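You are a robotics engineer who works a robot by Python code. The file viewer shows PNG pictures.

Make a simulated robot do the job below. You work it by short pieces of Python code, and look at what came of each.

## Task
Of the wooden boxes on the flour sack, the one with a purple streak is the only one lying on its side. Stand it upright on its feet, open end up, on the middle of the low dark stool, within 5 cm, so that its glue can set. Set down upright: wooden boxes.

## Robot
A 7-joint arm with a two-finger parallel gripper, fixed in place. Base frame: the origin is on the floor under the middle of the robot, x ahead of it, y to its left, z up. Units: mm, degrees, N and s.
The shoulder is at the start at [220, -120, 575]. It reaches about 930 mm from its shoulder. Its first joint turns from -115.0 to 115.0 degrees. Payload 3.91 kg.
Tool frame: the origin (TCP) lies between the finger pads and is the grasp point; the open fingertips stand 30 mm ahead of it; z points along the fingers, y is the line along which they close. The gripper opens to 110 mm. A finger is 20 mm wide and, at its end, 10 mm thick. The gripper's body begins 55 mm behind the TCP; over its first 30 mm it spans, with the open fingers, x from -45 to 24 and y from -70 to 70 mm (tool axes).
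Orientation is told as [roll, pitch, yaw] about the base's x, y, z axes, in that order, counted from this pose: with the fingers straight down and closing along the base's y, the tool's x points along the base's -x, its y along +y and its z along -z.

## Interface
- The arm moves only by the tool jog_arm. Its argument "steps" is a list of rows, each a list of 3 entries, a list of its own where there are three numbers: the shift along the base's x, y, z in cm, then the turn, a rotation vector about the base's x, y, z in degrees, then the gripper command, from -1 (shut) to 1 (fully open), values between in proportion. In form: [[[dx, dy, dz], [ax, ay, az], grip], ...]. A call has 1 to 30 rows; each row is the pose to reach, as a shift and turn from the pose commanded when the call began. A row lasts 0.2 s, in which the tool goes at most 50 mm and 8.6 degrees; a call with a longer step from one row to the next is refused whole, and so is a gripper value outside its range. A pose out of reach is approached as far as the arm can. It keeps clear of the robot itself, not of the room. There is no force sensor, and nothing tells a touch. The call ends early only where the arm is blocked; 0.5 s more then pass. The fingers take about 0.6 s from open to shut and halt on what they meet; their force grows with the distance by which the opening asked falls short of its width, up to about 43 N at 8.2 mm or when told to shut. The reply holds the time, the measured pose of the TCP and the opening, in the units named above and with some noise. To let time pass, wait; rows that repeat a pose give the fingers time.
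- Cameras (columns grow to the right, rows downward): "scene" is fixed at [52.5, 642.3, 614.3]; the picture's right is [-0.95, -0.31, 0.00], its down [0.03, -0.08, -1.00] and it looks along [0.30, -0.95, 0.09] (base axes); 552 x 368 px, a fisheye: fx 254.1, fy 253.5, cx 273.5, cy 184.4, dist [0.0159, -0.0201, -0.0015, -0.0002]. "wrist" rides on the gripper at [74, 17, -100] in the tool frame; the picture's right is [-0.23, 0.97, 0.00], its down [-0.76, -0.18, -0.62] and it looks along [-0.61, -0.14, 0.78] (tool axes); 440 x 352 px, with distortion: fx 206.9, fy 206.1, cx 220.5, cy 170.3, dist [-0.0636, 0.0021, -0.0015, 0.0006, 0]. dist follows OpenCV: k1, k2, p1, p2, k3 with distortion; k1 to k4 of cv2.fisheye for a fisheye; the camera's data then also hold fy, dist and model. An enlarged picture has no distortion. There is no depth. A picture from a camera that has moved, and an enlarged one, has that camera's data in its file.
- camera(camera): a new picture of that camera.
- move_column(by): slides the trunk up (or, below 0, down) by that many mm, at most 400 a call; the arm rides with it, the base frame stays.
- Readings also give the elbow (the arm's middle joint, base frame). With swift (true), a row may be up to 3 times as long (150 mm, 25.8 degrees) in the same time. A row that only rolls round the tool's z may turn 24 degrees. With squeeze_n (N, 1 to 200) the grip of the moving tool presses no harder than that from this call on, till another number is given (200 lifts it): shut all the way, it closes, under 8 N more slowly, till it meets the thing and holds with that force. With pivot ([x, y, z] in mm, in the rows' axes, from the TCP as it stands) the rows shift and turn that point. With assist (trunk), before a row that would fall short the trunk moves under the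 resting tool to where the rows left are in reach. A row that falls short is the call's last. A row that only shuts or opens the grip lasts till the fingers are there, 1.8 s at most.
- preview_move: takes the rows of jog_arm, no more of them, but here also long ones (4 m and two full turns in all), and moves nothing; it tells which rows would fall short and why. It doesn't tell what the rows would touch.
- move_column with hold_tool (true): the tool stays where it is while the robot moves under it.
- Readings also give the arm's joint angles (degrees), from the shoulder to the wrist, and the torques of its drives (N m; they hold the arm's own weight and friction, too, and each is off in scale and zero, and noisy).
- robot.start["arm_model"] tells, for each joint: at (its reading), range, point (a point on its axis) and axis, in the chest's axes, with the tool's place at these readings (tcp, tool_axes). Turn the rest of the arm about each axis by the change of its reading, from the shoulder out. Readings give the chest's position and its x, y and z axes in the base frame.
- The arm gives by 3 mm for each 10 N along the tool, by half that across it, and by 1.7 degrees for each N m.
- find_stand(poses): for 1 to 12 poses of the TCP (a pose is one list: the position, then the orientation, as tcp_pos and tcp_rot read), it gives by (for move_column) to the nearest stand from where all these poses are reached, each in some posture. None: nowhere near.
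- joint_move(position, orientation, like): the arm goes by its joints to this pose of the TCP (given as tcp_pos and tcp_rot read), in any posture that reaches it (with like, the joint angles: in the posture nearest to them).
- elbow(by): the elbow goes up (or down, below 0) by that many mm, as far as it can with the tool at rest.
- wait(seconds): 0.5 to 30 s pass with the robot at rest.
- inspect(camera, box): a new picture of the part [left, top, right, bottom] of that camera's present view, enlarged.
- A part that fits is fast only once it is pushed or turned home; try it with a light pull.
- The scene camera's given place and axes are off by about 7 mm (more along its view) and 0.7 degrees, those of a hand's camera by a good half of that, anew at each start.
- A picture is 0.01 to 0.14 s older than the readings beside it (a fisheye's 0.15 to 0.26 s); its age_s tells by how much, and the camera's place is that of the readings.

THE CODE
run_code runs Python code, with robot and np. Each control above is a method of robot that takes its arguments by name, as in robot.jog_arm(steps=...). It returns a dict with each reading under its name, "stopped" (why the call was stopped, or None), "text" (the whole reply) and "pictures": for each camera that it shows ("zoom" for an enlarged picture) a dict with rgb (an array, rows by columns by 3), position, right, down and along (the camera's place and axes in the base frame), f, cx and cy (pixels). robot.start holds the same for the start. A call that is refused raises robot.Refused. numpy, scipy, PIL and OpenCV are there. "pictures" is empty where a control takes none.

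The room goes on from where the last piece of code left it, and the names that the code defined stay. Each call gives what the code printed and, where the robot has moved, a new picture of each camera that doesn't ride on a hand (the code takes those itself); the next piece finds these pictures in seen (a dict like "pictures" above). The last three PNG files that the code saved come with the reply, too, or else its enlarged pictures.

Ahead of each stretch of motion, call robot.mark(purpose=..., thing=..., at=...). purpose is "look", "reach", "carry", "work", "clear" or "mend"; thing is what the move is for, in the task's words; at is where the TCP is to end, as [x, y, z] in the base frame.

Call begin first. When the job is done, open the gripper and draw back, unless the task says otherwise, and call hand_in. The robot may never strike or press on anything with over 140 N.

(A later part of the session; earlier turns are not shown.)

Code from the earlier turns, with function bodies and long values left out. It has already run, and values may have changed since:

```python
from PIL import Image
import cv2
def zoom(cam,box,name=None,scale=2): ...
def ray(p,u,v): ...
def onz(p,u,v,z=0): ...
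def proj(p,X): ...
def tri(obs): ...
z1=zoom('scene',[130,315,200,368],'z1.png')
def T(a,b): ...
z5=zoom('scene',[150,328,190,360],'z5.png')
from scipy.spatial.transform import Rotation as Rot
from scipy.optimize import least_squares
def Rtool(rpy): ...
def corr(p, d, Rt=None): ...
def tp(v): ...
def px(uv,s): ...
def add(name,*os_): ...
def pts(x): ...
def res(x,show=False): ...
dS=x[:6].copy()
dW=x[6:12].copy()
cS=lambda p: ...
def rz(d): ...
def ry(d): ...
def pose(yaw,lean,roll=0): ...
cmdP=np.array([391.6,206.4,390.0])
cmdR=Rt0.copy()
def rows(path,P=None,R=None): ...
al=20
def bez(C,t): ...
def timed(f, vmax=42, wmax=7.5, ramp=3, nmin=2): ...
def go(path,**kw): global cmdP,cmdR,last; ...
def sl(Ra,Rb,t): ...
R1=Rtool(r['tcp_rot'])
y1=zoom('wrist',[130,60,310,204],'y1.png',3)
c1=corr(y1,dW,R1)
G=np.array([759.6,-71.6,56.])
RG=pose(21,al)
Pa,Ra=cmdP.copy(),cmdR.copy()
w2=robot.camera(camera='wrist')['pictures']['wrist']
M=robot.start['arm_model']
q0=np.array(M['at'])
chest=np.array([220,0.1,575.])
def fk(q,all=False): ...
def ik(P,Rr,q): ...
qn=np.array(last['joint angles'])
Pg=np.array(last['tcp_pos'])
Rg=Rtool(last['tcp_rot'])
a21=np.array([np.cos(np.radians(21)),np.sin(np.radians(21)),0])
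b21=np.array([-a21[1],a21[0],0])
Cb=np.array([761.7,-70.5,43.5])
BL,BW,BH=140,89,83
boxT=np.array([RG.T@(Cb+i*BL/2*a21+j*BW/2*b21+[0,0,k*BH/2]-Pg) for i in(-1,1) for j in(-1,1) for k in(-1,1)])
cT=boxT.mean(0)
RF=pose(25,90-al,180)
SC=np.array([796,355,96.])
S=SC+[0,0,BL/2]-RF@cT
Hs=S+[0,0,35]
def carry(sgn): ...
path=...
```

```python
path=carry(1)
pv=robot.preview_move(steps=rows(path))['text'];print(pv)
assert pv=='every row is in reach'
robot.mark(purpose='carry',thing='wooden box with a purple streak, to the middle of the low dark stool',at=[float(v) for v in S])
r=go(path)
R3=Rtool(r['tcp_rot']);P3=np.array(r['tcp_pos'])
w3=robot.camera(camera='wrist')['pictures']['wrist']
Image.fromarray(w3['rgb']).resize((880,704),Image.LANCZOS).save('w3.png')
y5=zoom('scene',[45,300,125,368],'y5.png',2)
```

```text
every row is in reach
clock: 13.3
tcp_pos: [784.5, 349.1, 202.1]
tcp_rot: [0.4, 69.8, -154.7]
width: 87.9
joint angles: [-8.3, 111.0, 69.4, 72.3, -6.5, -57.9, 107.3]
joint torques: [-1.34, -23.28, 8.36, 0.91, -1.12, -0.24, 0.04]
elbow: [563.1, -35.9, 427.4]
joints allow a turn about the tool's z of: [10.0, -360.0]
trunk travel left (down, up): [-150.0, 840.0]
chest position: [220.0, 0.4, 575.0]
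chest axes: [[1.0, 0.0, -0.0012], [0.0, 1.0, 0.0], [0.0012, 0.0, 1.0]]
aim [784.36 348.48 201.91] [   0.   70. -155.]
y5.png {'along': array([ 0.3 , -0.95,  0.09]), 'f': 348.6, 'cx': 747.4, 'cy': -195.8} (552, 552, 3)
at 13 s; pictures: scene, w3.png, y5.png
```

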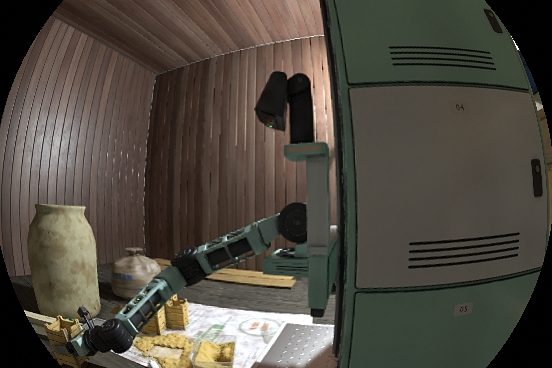

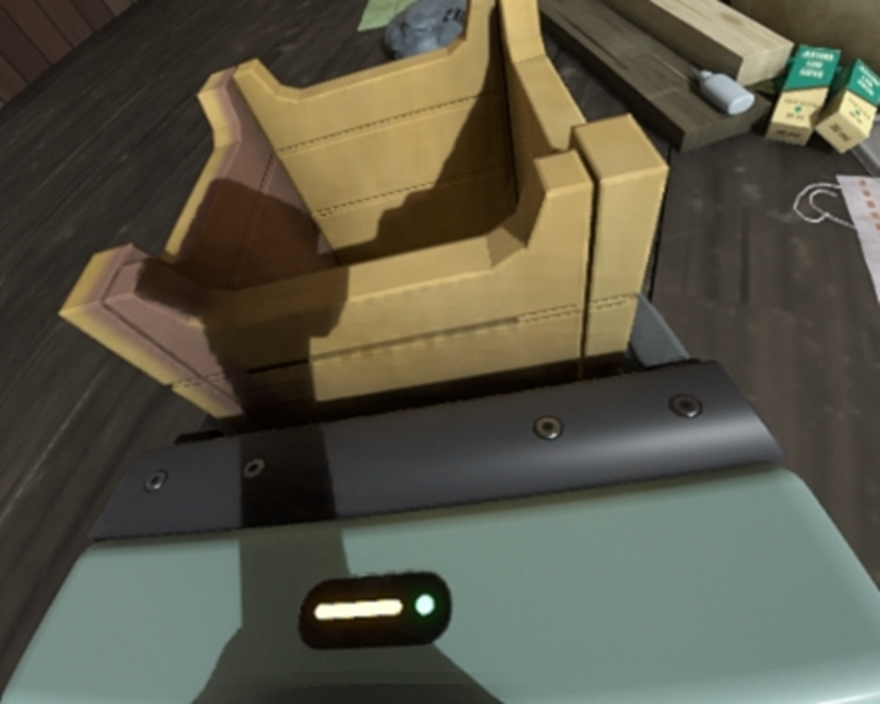

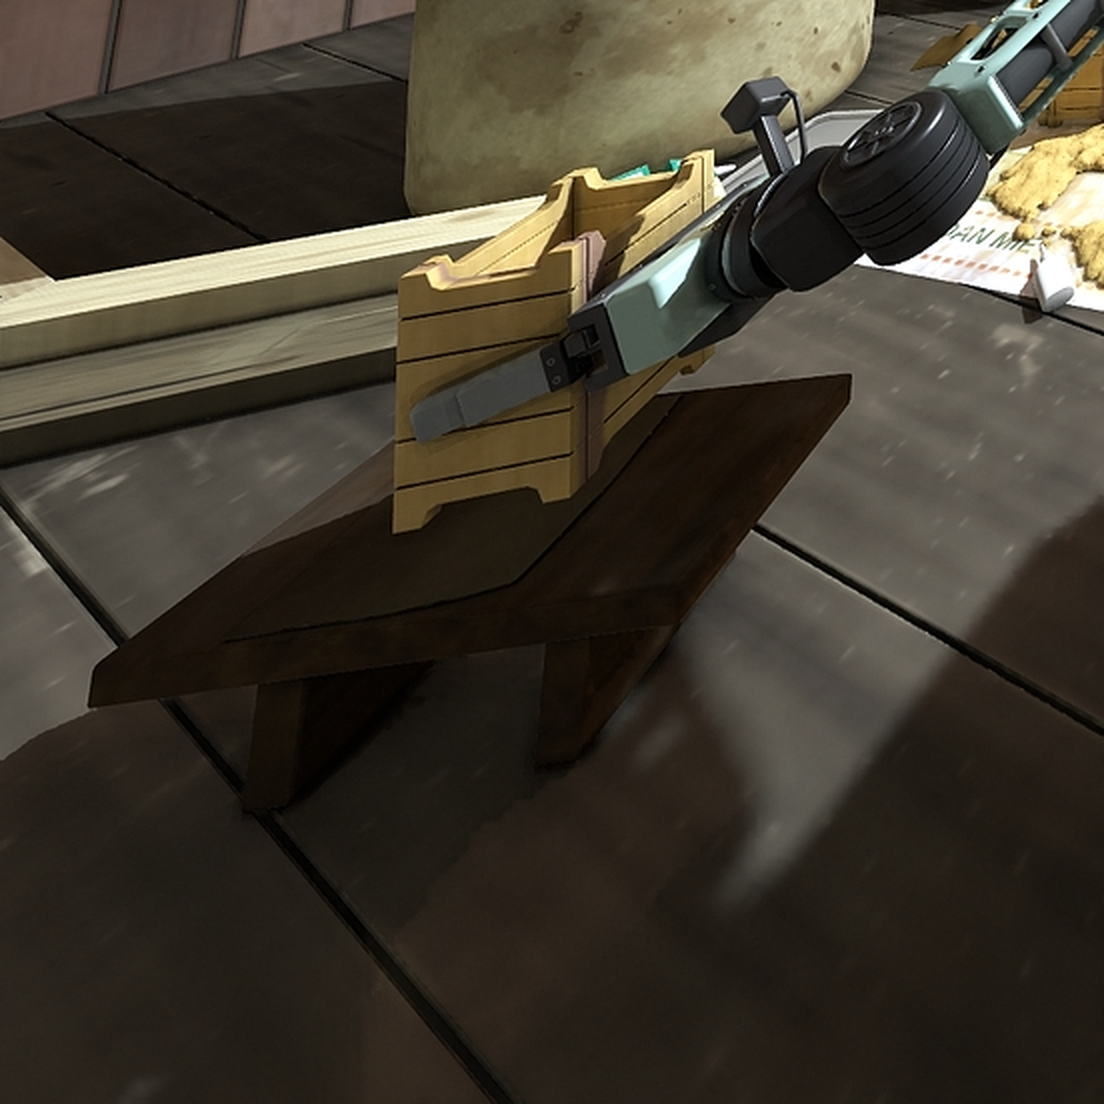

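```python
y6=zoom('scene',[38,312,100,368],'y6.png',2)
B=P3+boxT@R3.T
im=cv2.resize(y5['rgb'],None,fx=2,fy=2,interpolation=cv2.INTER_LANCZOS4)
for X,uv in zip(B,(proj(cS(y5),B)+.5)*2-.5):
    cv2.circle(im,tuple(int(round(v)) for v in uv),3,(255,0,0),-1);print(X,uv)
Image.fromarray(im[100:700,250:900]).resize((1300,1200),Image.LANCZOS).save('o.png')
cw=corr(w3,dW,R3)
print((proj(cw,B[:4])+.5)*2-.5)
print((proj(corr(w2,dW,Rg),Pg+boxT[:4]@Rg.T)+.5)*2-.5)
```

```text
y6.png {'along': array([ 0.3 , -0.95,  0.09]), 'f': 375.0, 'cx': 804.1, 'cy': -252.4} (552, 552, 3)
[815.17 413.7  270.89] [395.34 266.33]
[739.9  378.72 271.18] [557.29 251.85]
[852.68 332.99 271.11] [574.43 160.86]
[777.41 298.01 271.4 ] [704.94 150.91]
[814.87 413.19 130.89] [364.09 528.7 ]
[739.6  378.21 131.18] [531.41 507.51]
[852.38 332.48 131.11] [553.11 373.36]
[777.11 297.5  131.4 ] [687.11 358.99]
[[194.24  65.83]
 [ 64.13 308.19]
 [520.21 -32.6 ]
 [642.62 177.09]]
[[202.38  62.78]
 [ 79.13 301.39]
 [527.2  -34.15]
 [653.71 171.54]]
at 13 s; pictures: y6.png, o.png
```

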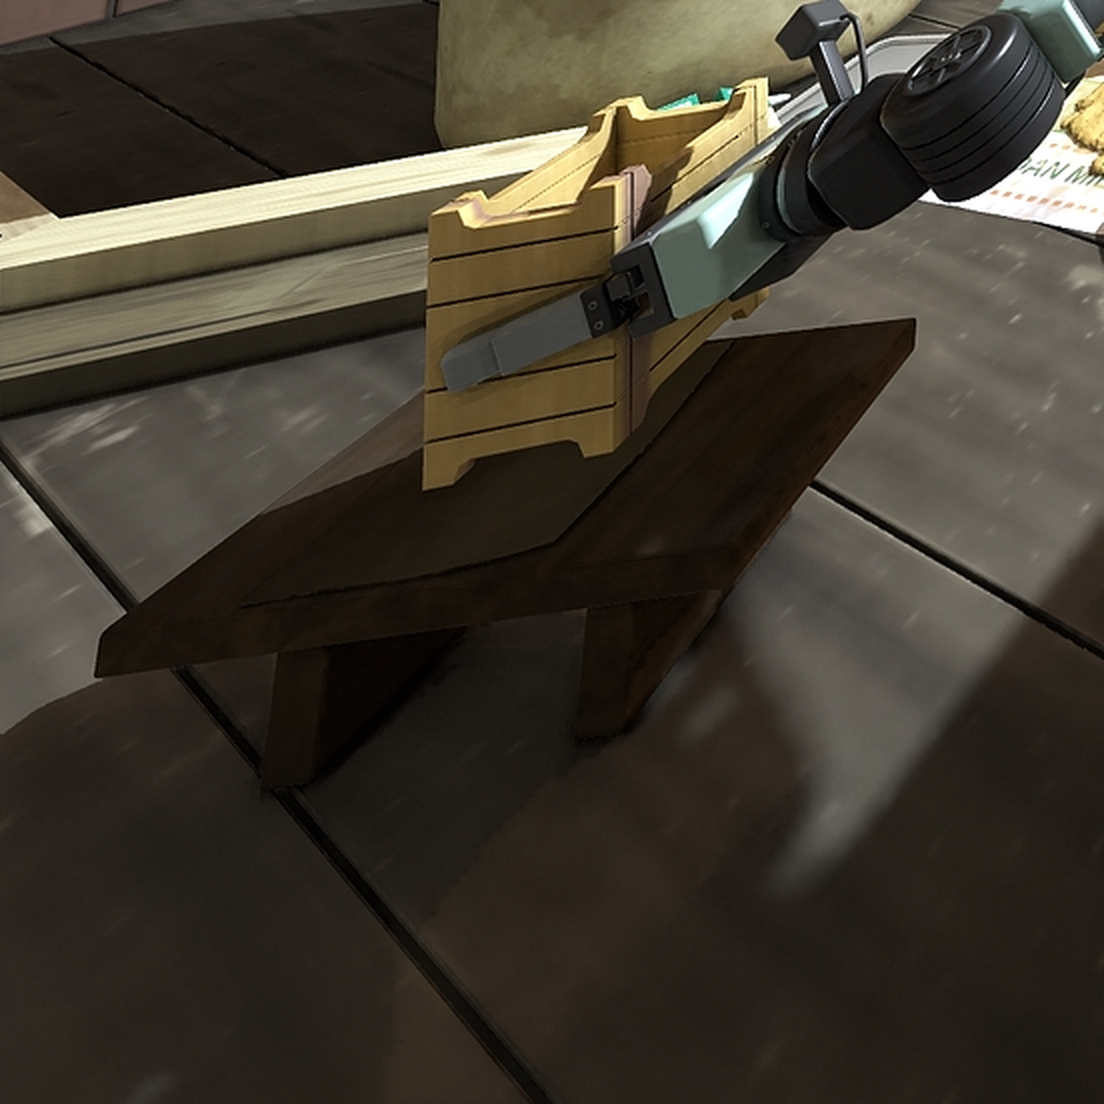

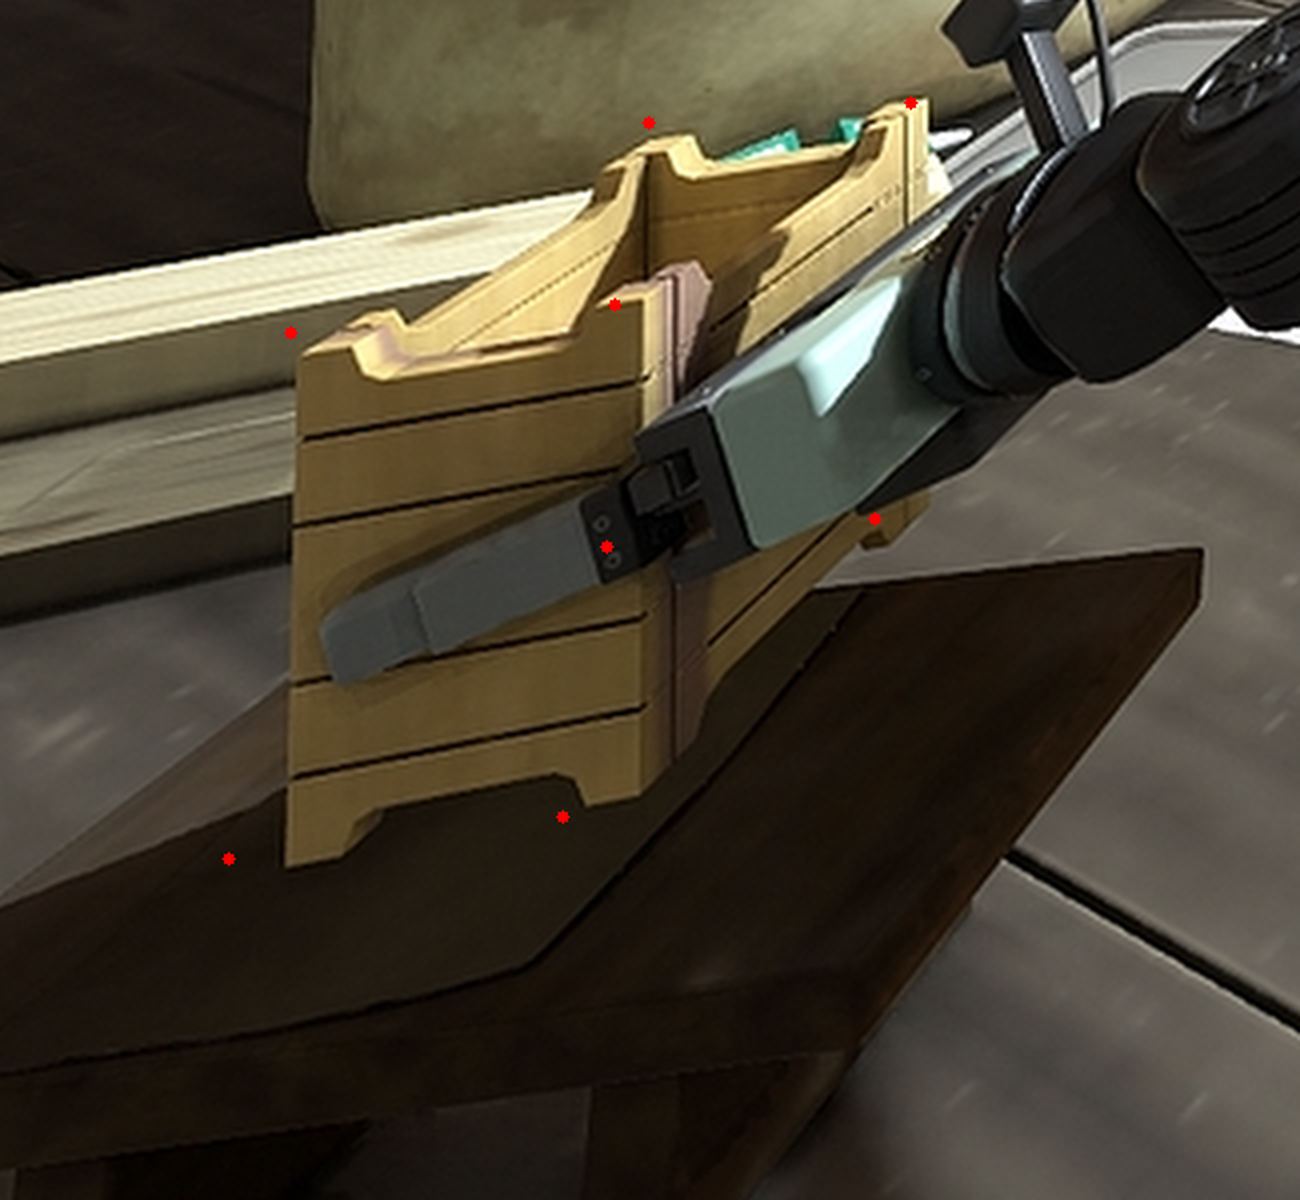

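```python
y7=zoom('wrist',[10,0,350,200],'y7.png',3)
so={0:(399.5,278.5),1:(571.5,248),3:(714,149.5),2:(575,170.5),4:(393,534),5:(570,497.5)}
wo={1:(61,313),3:(667,167),0:(199,95)}
def boxw(v): return P3+(cT+v[:3]+(boxT-cT)@Rot.from_rotvec(v[3:6],degrees=True).as_matrix().T)@R3.T
def rs(v,show=False):
    B=boxw(v);r=[]
    cs=corr(y5,dS+np.r_[v[6:9],0,0,0])
    for cam,o in((cs,so),(cw,wo)):
        for i,uv in o.items():
            d=ray(cam,*px(uv,2));w=B[i]-cam['position'];e=w-d*(w@d);r+=list(e)
            if show:print(i,e)
    return np.r_[r,v[:3]/5,v[3:6]/10,v[6:9]/3]
v=least_squares(rs,np.zeros(9)).x;rs(v,True);print(v);B=boxw(v);print(B)
up=(B[:4].mean(0)-B[4:].mean(0))/140;print('up',up,np.degrees(np.arccos(up[2])))
```

```text
y7.png {'along': array([ 0.42,  0.35, -0.84]), 'f': 238.1, 'cx': 279.4, 'cy': 253.9} (351, 440, 3)
0 [-0.46 -1.21 -0.23]
1 [-0.27 -0.35 -0.27]
3 [1.02 1.1  1.02]
2 [-0.06 -0.26  0.09]
4 [-0.71 -0.09 -1.02]
5 [0.72 0.9  0.5 ]
1 [-0.8  -0.28 -0.77]
3 [-0.    0.56 -0.07]
0 [ 0.78 -0.23  0.83]
[-4.01  0.99 -5.45  2.09 -3.9  -0.94  2.2   0.85  0.83]
[[811.47 412.98 265.94]
 [737.84 375.14 271.89]
 [852.17 333.83 266.28]
 [778.54 295.99 272.23]
 [802.78 407.92 126.3 ]
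 [729.15 370.08 132.25]
 [843.49 328.78 126.64]
 [769.86 290.93 132.59]]
up [0.06 0.04 1.  ] 4.116261355258813
at 13 s; pictures: y7.png
```

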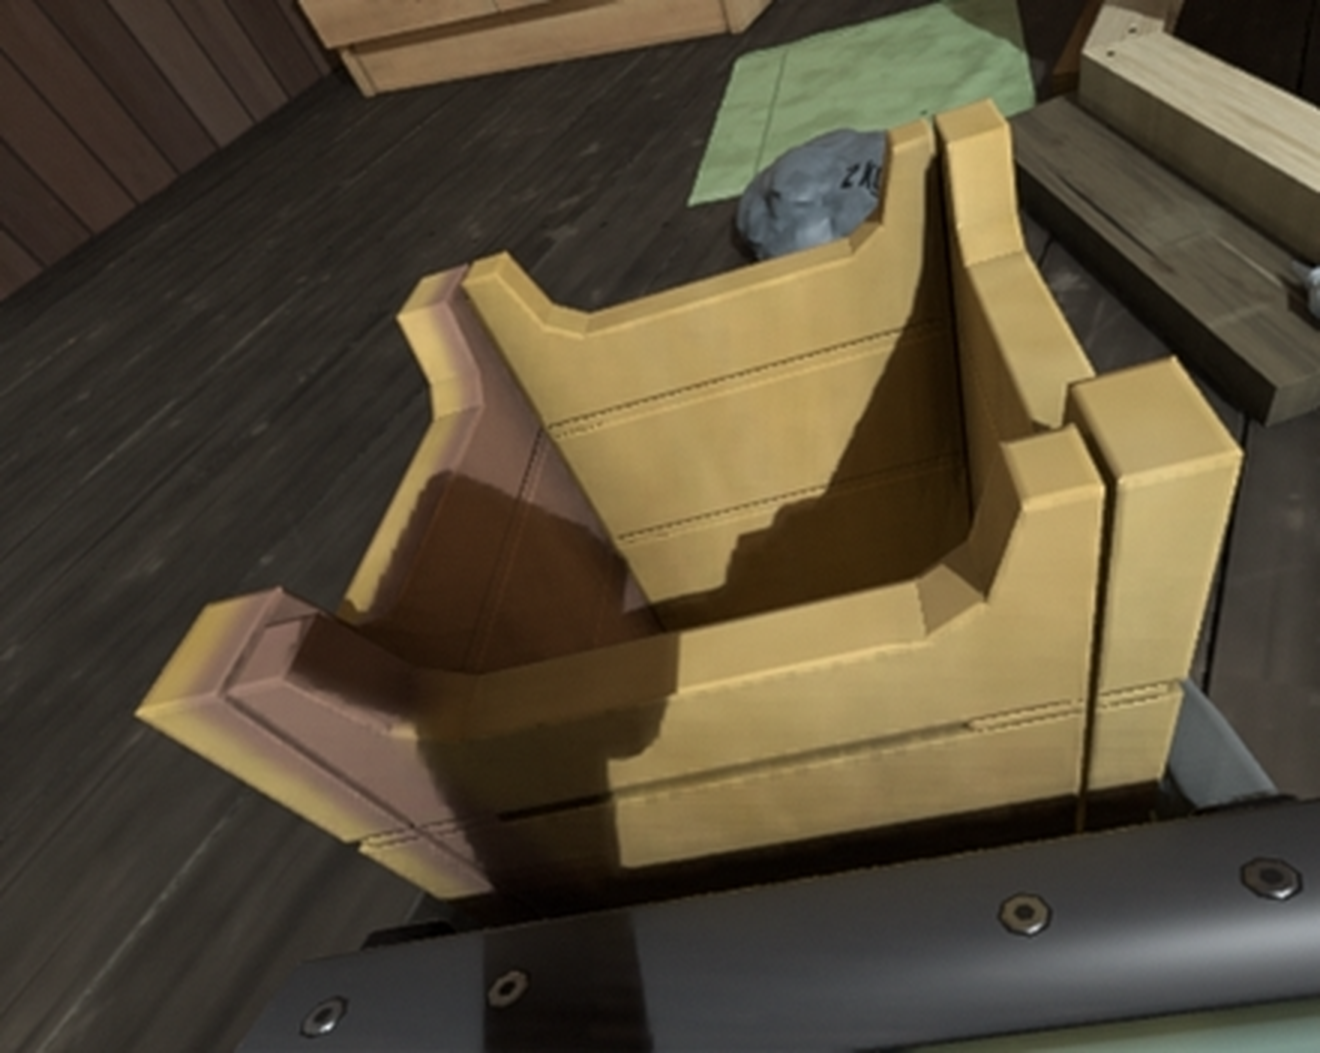

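```python
boxT2=(B-P3)@R3; cT2=boxT2.mean(0)
ax=np.cross(up,[0,0,1]);Rc=Rot.from_rotvec(ax/np.linalg.norm(ax)*np.arccos(up[2]/np.linalg.norm(up))).as_matrix()
RF2=rz(-1.5)@Rc@R3
SC=np.array([797,355.5,95.5])
S2=SC+[0,0,70]-RF2@cT2-(P3-cmdP)
print(S2,(S2+boxT2@RF2.T)[4:])
Pa,Ra=cmdP.copy(),cmdR.copy()
path=[]
for t in(0.18,0.42,0.65,0.82,0.93,1):
    p=Pa+(S2-Pa)*np.array([min(1,t*1.5),min(1,t*1.5),t]);path.append((p,sl(Ra,RF2,min(1,t*1.5)),-1))
pv=robot.preview_move(steps=rows(path))['text'];print(pv)
assert pv=='every row is in reach'
robot.mark(purpose='carry',thing='wooden box with a purple streak, to the middle of the low dark stool',at=[float(v) for v in S2])
r=go(path)
R4=Rtool(r['tcp_rot']);P4=np.array(r['tcp_pos'])
y8=zoom('wrist',[10,0,350,200],'y8.png',3)
y9=zoom('scene',[45,300,125,368],'y9.png',2)
```

```text
[790.47 352.1  167.65] [[814.95 412.98  95.31]
 [740.17 376.98  95.31]
 [853.56 332.79  95.31]
 [778.78 296.78  95.31]]
every row is in reach
clock: 14.9
tcp_pos: [792.0, 352.5, 170.1]
tcp_rot: [-1.4, 74.0, -157.9]
width: 87.8
joint angles: [-13.2, 113.7, 66.3, 62.8, -12.8, -57.2, 117.0]
joint torques: [-0.23, -19.28, 6.05, 0.3, -0.31, 0.14, 0.05]
elbow: [545.2, -6.0, 409.6]
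joints allow a turn about the tool's z of: [0.0, -360.0]
trunk travel left (down, up): [-150.0, 840.0]
chest position: [220.8, 1.1, 573.8]
chest axes: [[1.0, -0.0001, -0.0009], [0.0001, 1.0, 0.0001], [0.0009, -0.0001, 1.0]]
aim [790.47 352.1  167.65] [  -0.87   73.9  -157.41]
y8.png {'along': array([ 0.48,  0.37, -0.8 ]), 'f': 238.1, 'cx': 279.4, 'cy': 253.9} (351, 440, 3)
y9.png {'along': array([ 0.3 , -0.95,  0.09]), 'f': 348.6, 'cx': 747.4, 'cy': -195.8} (552, 552, 3)
at 15 s; pictures: scene, y8.png, y9.png
```

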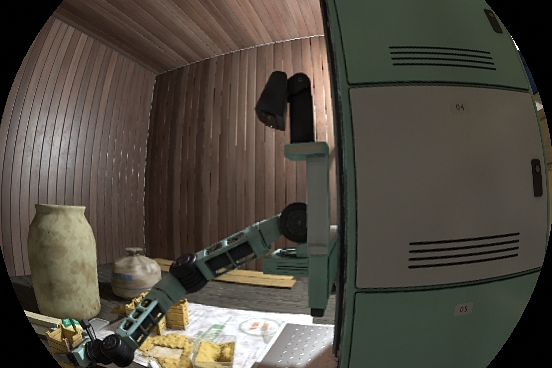

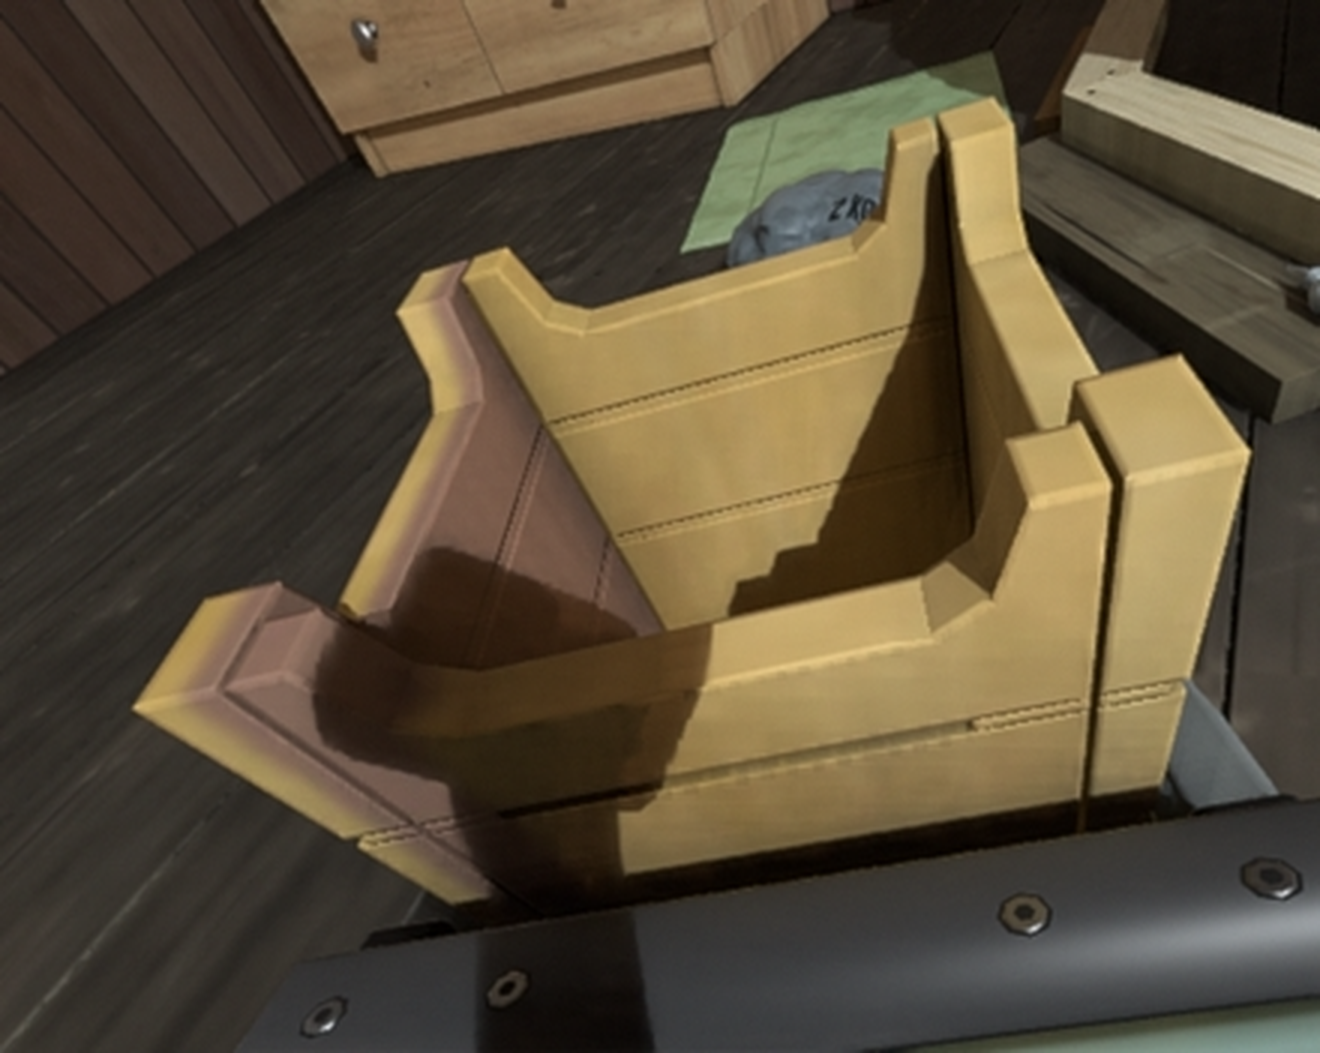

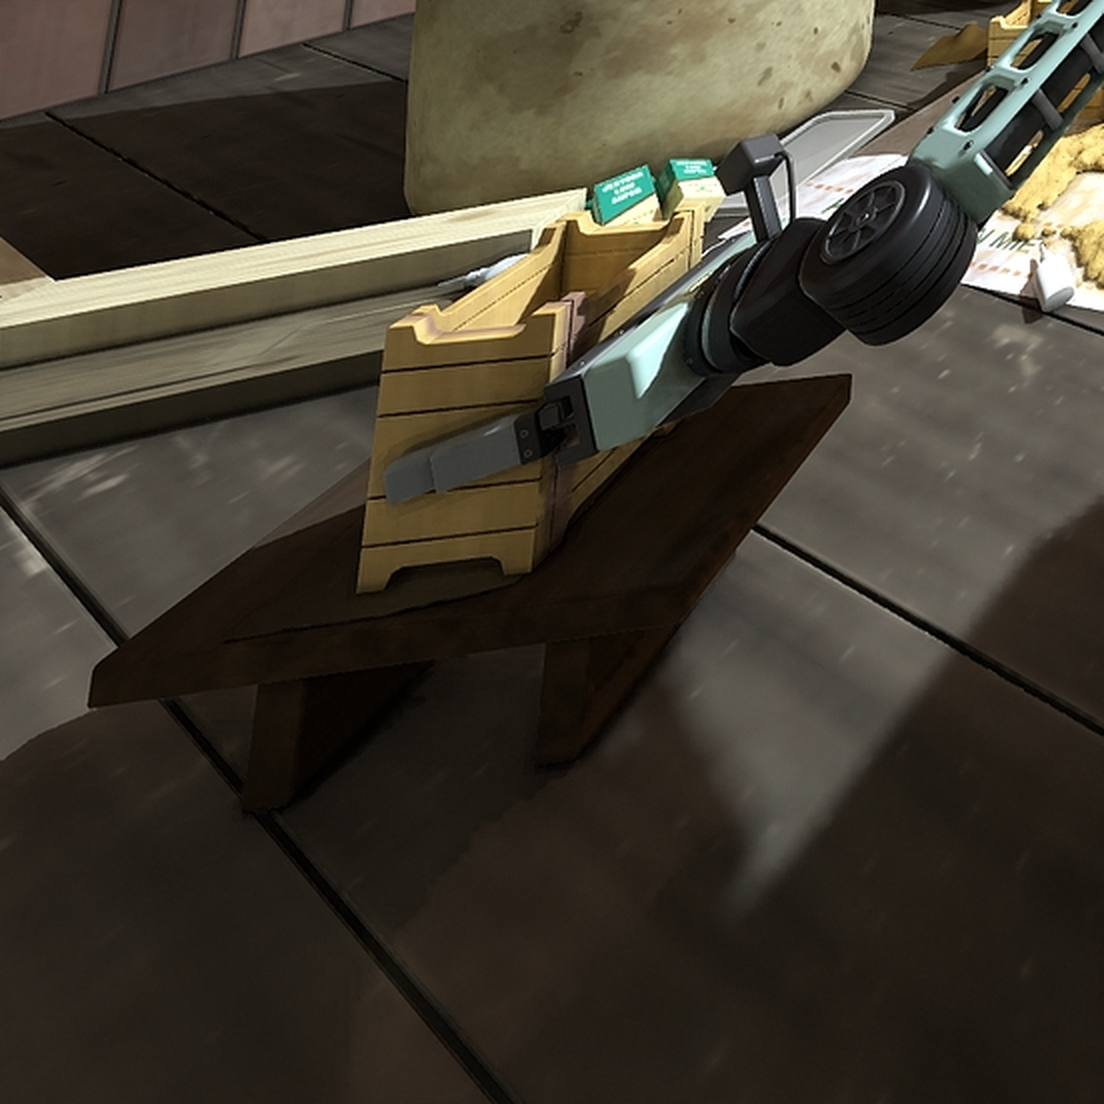

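```python
Pa,Ra=cmdP.copy(),cmdR.copy()
E=Pa-140*Ra[:,2]+[0,0,70]
path=[(Pa,Ra,1)]+timed(lambda t:(bez([Pa,Pa-110*Ra[:,2],E],t),Ra,1),vmax=35,ramp=2)
pv=robot.preview_move(steps=rows(path))['text'];print(pv,len(path))
assert pv=='every row is in reach'
robot.mark(purpose='clear',thing='wooden box with a purple streak',at=[float(v) for v in E])
r=go(path)
R5=Rtool(r['tcp_rot'])
w5=robot.camera(camera='wrist')['pictures']['wrist']
Image.fromarray(w5['rgb']).resize((1320,1056),Image.LANCZOS).save('w5.png')
ya=zoom('scene',[45,300,125,368],'ya.png',2)
yb=zoom('scene',[120,280,230,368],'yb.png',2)
```

```text
every row is in reach 9
clock: 17.3
tcp_pos: [668.2, 298.7, 276.0]
tcp_rot: [-1.6, 73.9, -158.2]
width: 110.0
joint angles: [-0.3, 105.8, 64.9, 106.1, -7.9, -85.2, 108.2]
joint torques: [-1.14, -18.37, 9.17, 2.73, -1.03, -0.41, -0.01]
elbow: [579.7, -81.8, 455.3]
joints allow a turn about the tool's z of: [30.0, -360.0]
trunk travel left (down, up): [-150.0, 840.0]
chest position: [220.9, 0.3, 574.0]
chest axes: [[1.0, 0.0, -0.001], [0.0, 1.0, 0.0001], [0.001, -0.0001, 1.0]]
aim [667.11 298.47 276.47] [  -0.87   73.9  -157.41]
ya.png {'along': array([ 0.3 , -0.95,  0.09]), 'f': 348.6, 'cx': 747.4, 'cy': -195.8} (552, 552, 3)
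yb.png {'along': array([ 0.3 , -0.95,  0.09]), 'f': 780.9, 'cx': 693.3, 'cy': -295.9} (552, 552, 3)
at 17 s; pictures: scene, w5.png, ya.png, yb.png
```

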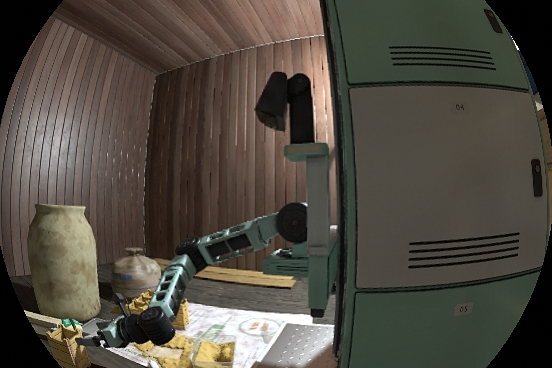

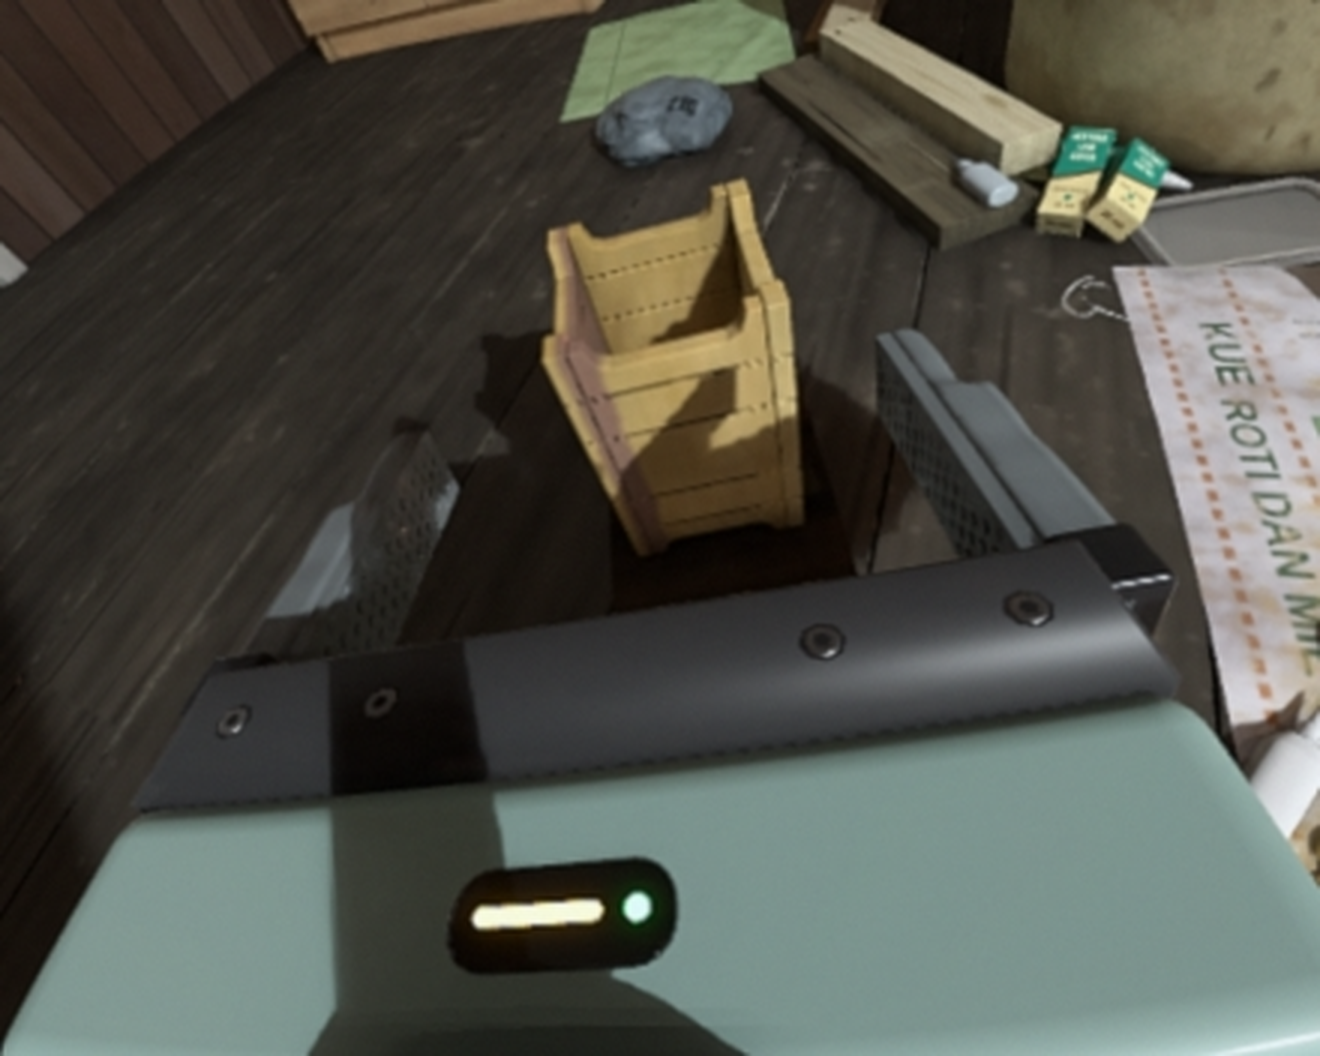

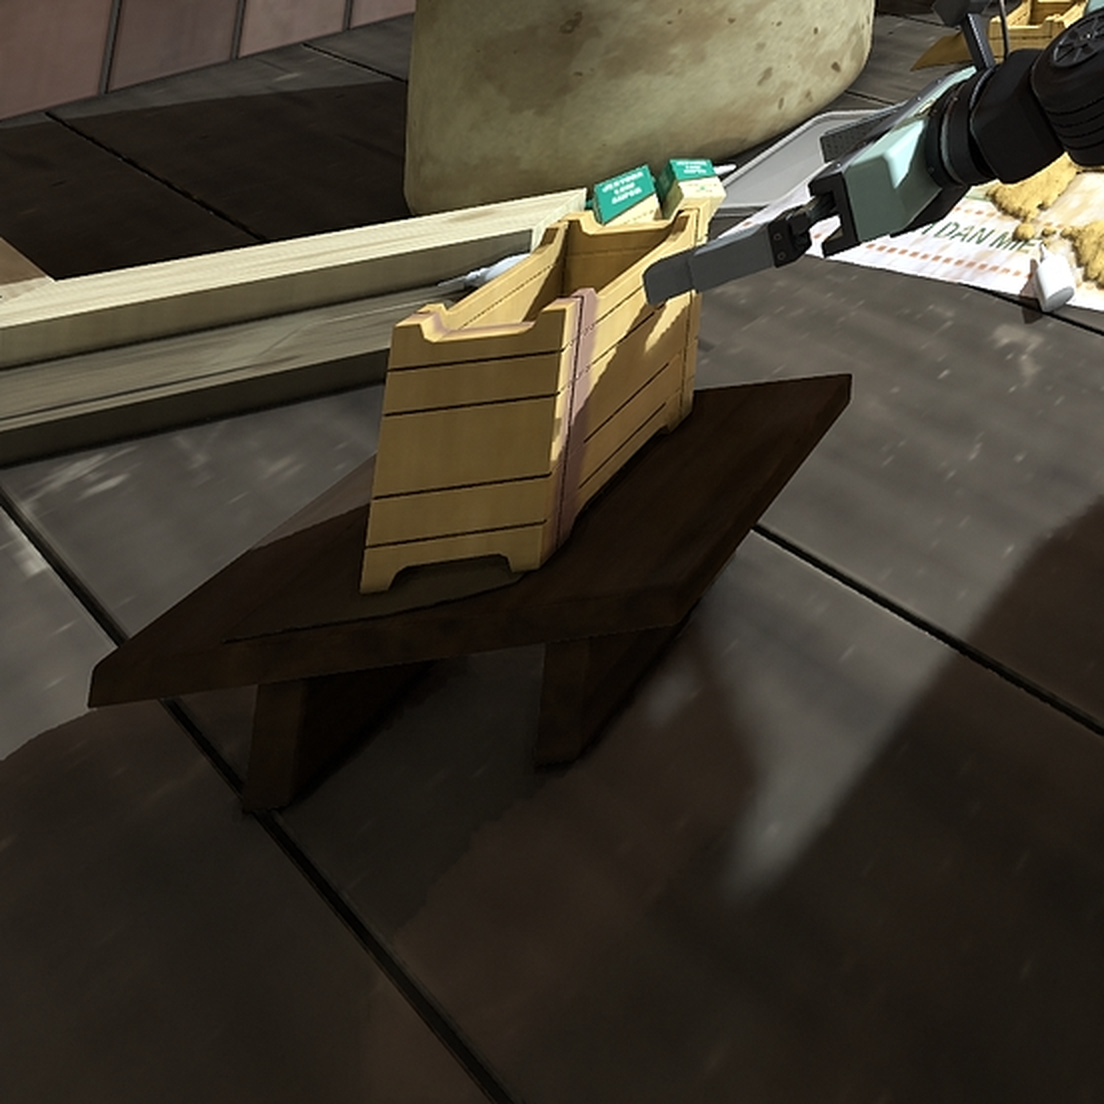

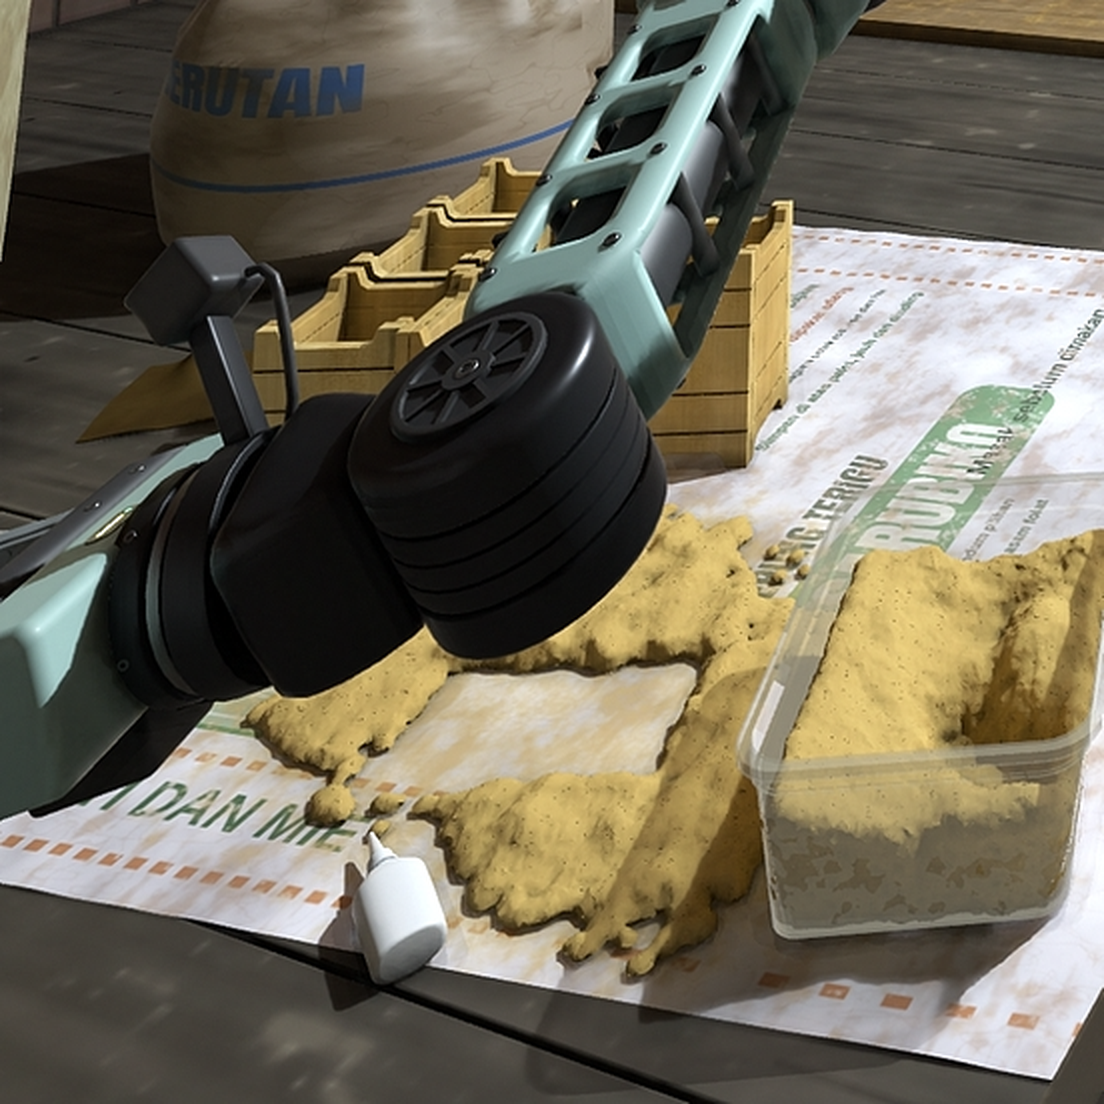

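```python
c=cS(ya);h=97
f=[onz(c,*px(p,2),h) for p in[(360,593),(541,568),(692,412)]]
s=[onz(c,*px(p,2),h) for p in[(851,374),(96,664)]]
print('feet',f);bc=(f[0]+f[2])/2;sc=(s[0]+s[1])/2
print('box',bc,'stool',sc,'off',np.linalg.norm(bc-sc))
c5=corr(w5,dW,R5)
print('top corners',[tri([(c,*px(a,2)),(c5,*px(b,3))])[0] for a,b in[((393,327),(548,232)),((563,310),(542,355)),((700,209),(790,298))]])
```

```text
feet [array([814.07, 412.1 ,  97.  ]), array([733.67, 374.16,  97.  ]), array([770.38, 295.44,  97.  ])]
box [792.22 353.77  97.  ] stool [794.57 355.46  97.  ] off 2.88689846086471
top corners [array([816.97, 411.99, 238.36]), array([739.55, 375.53, 238.65]), array([783.33, 296.81, 232.14])]
at 17 s; pictures: none, as the robot has not moved
```

Request:
hand_in()

```text
Handed in.
```

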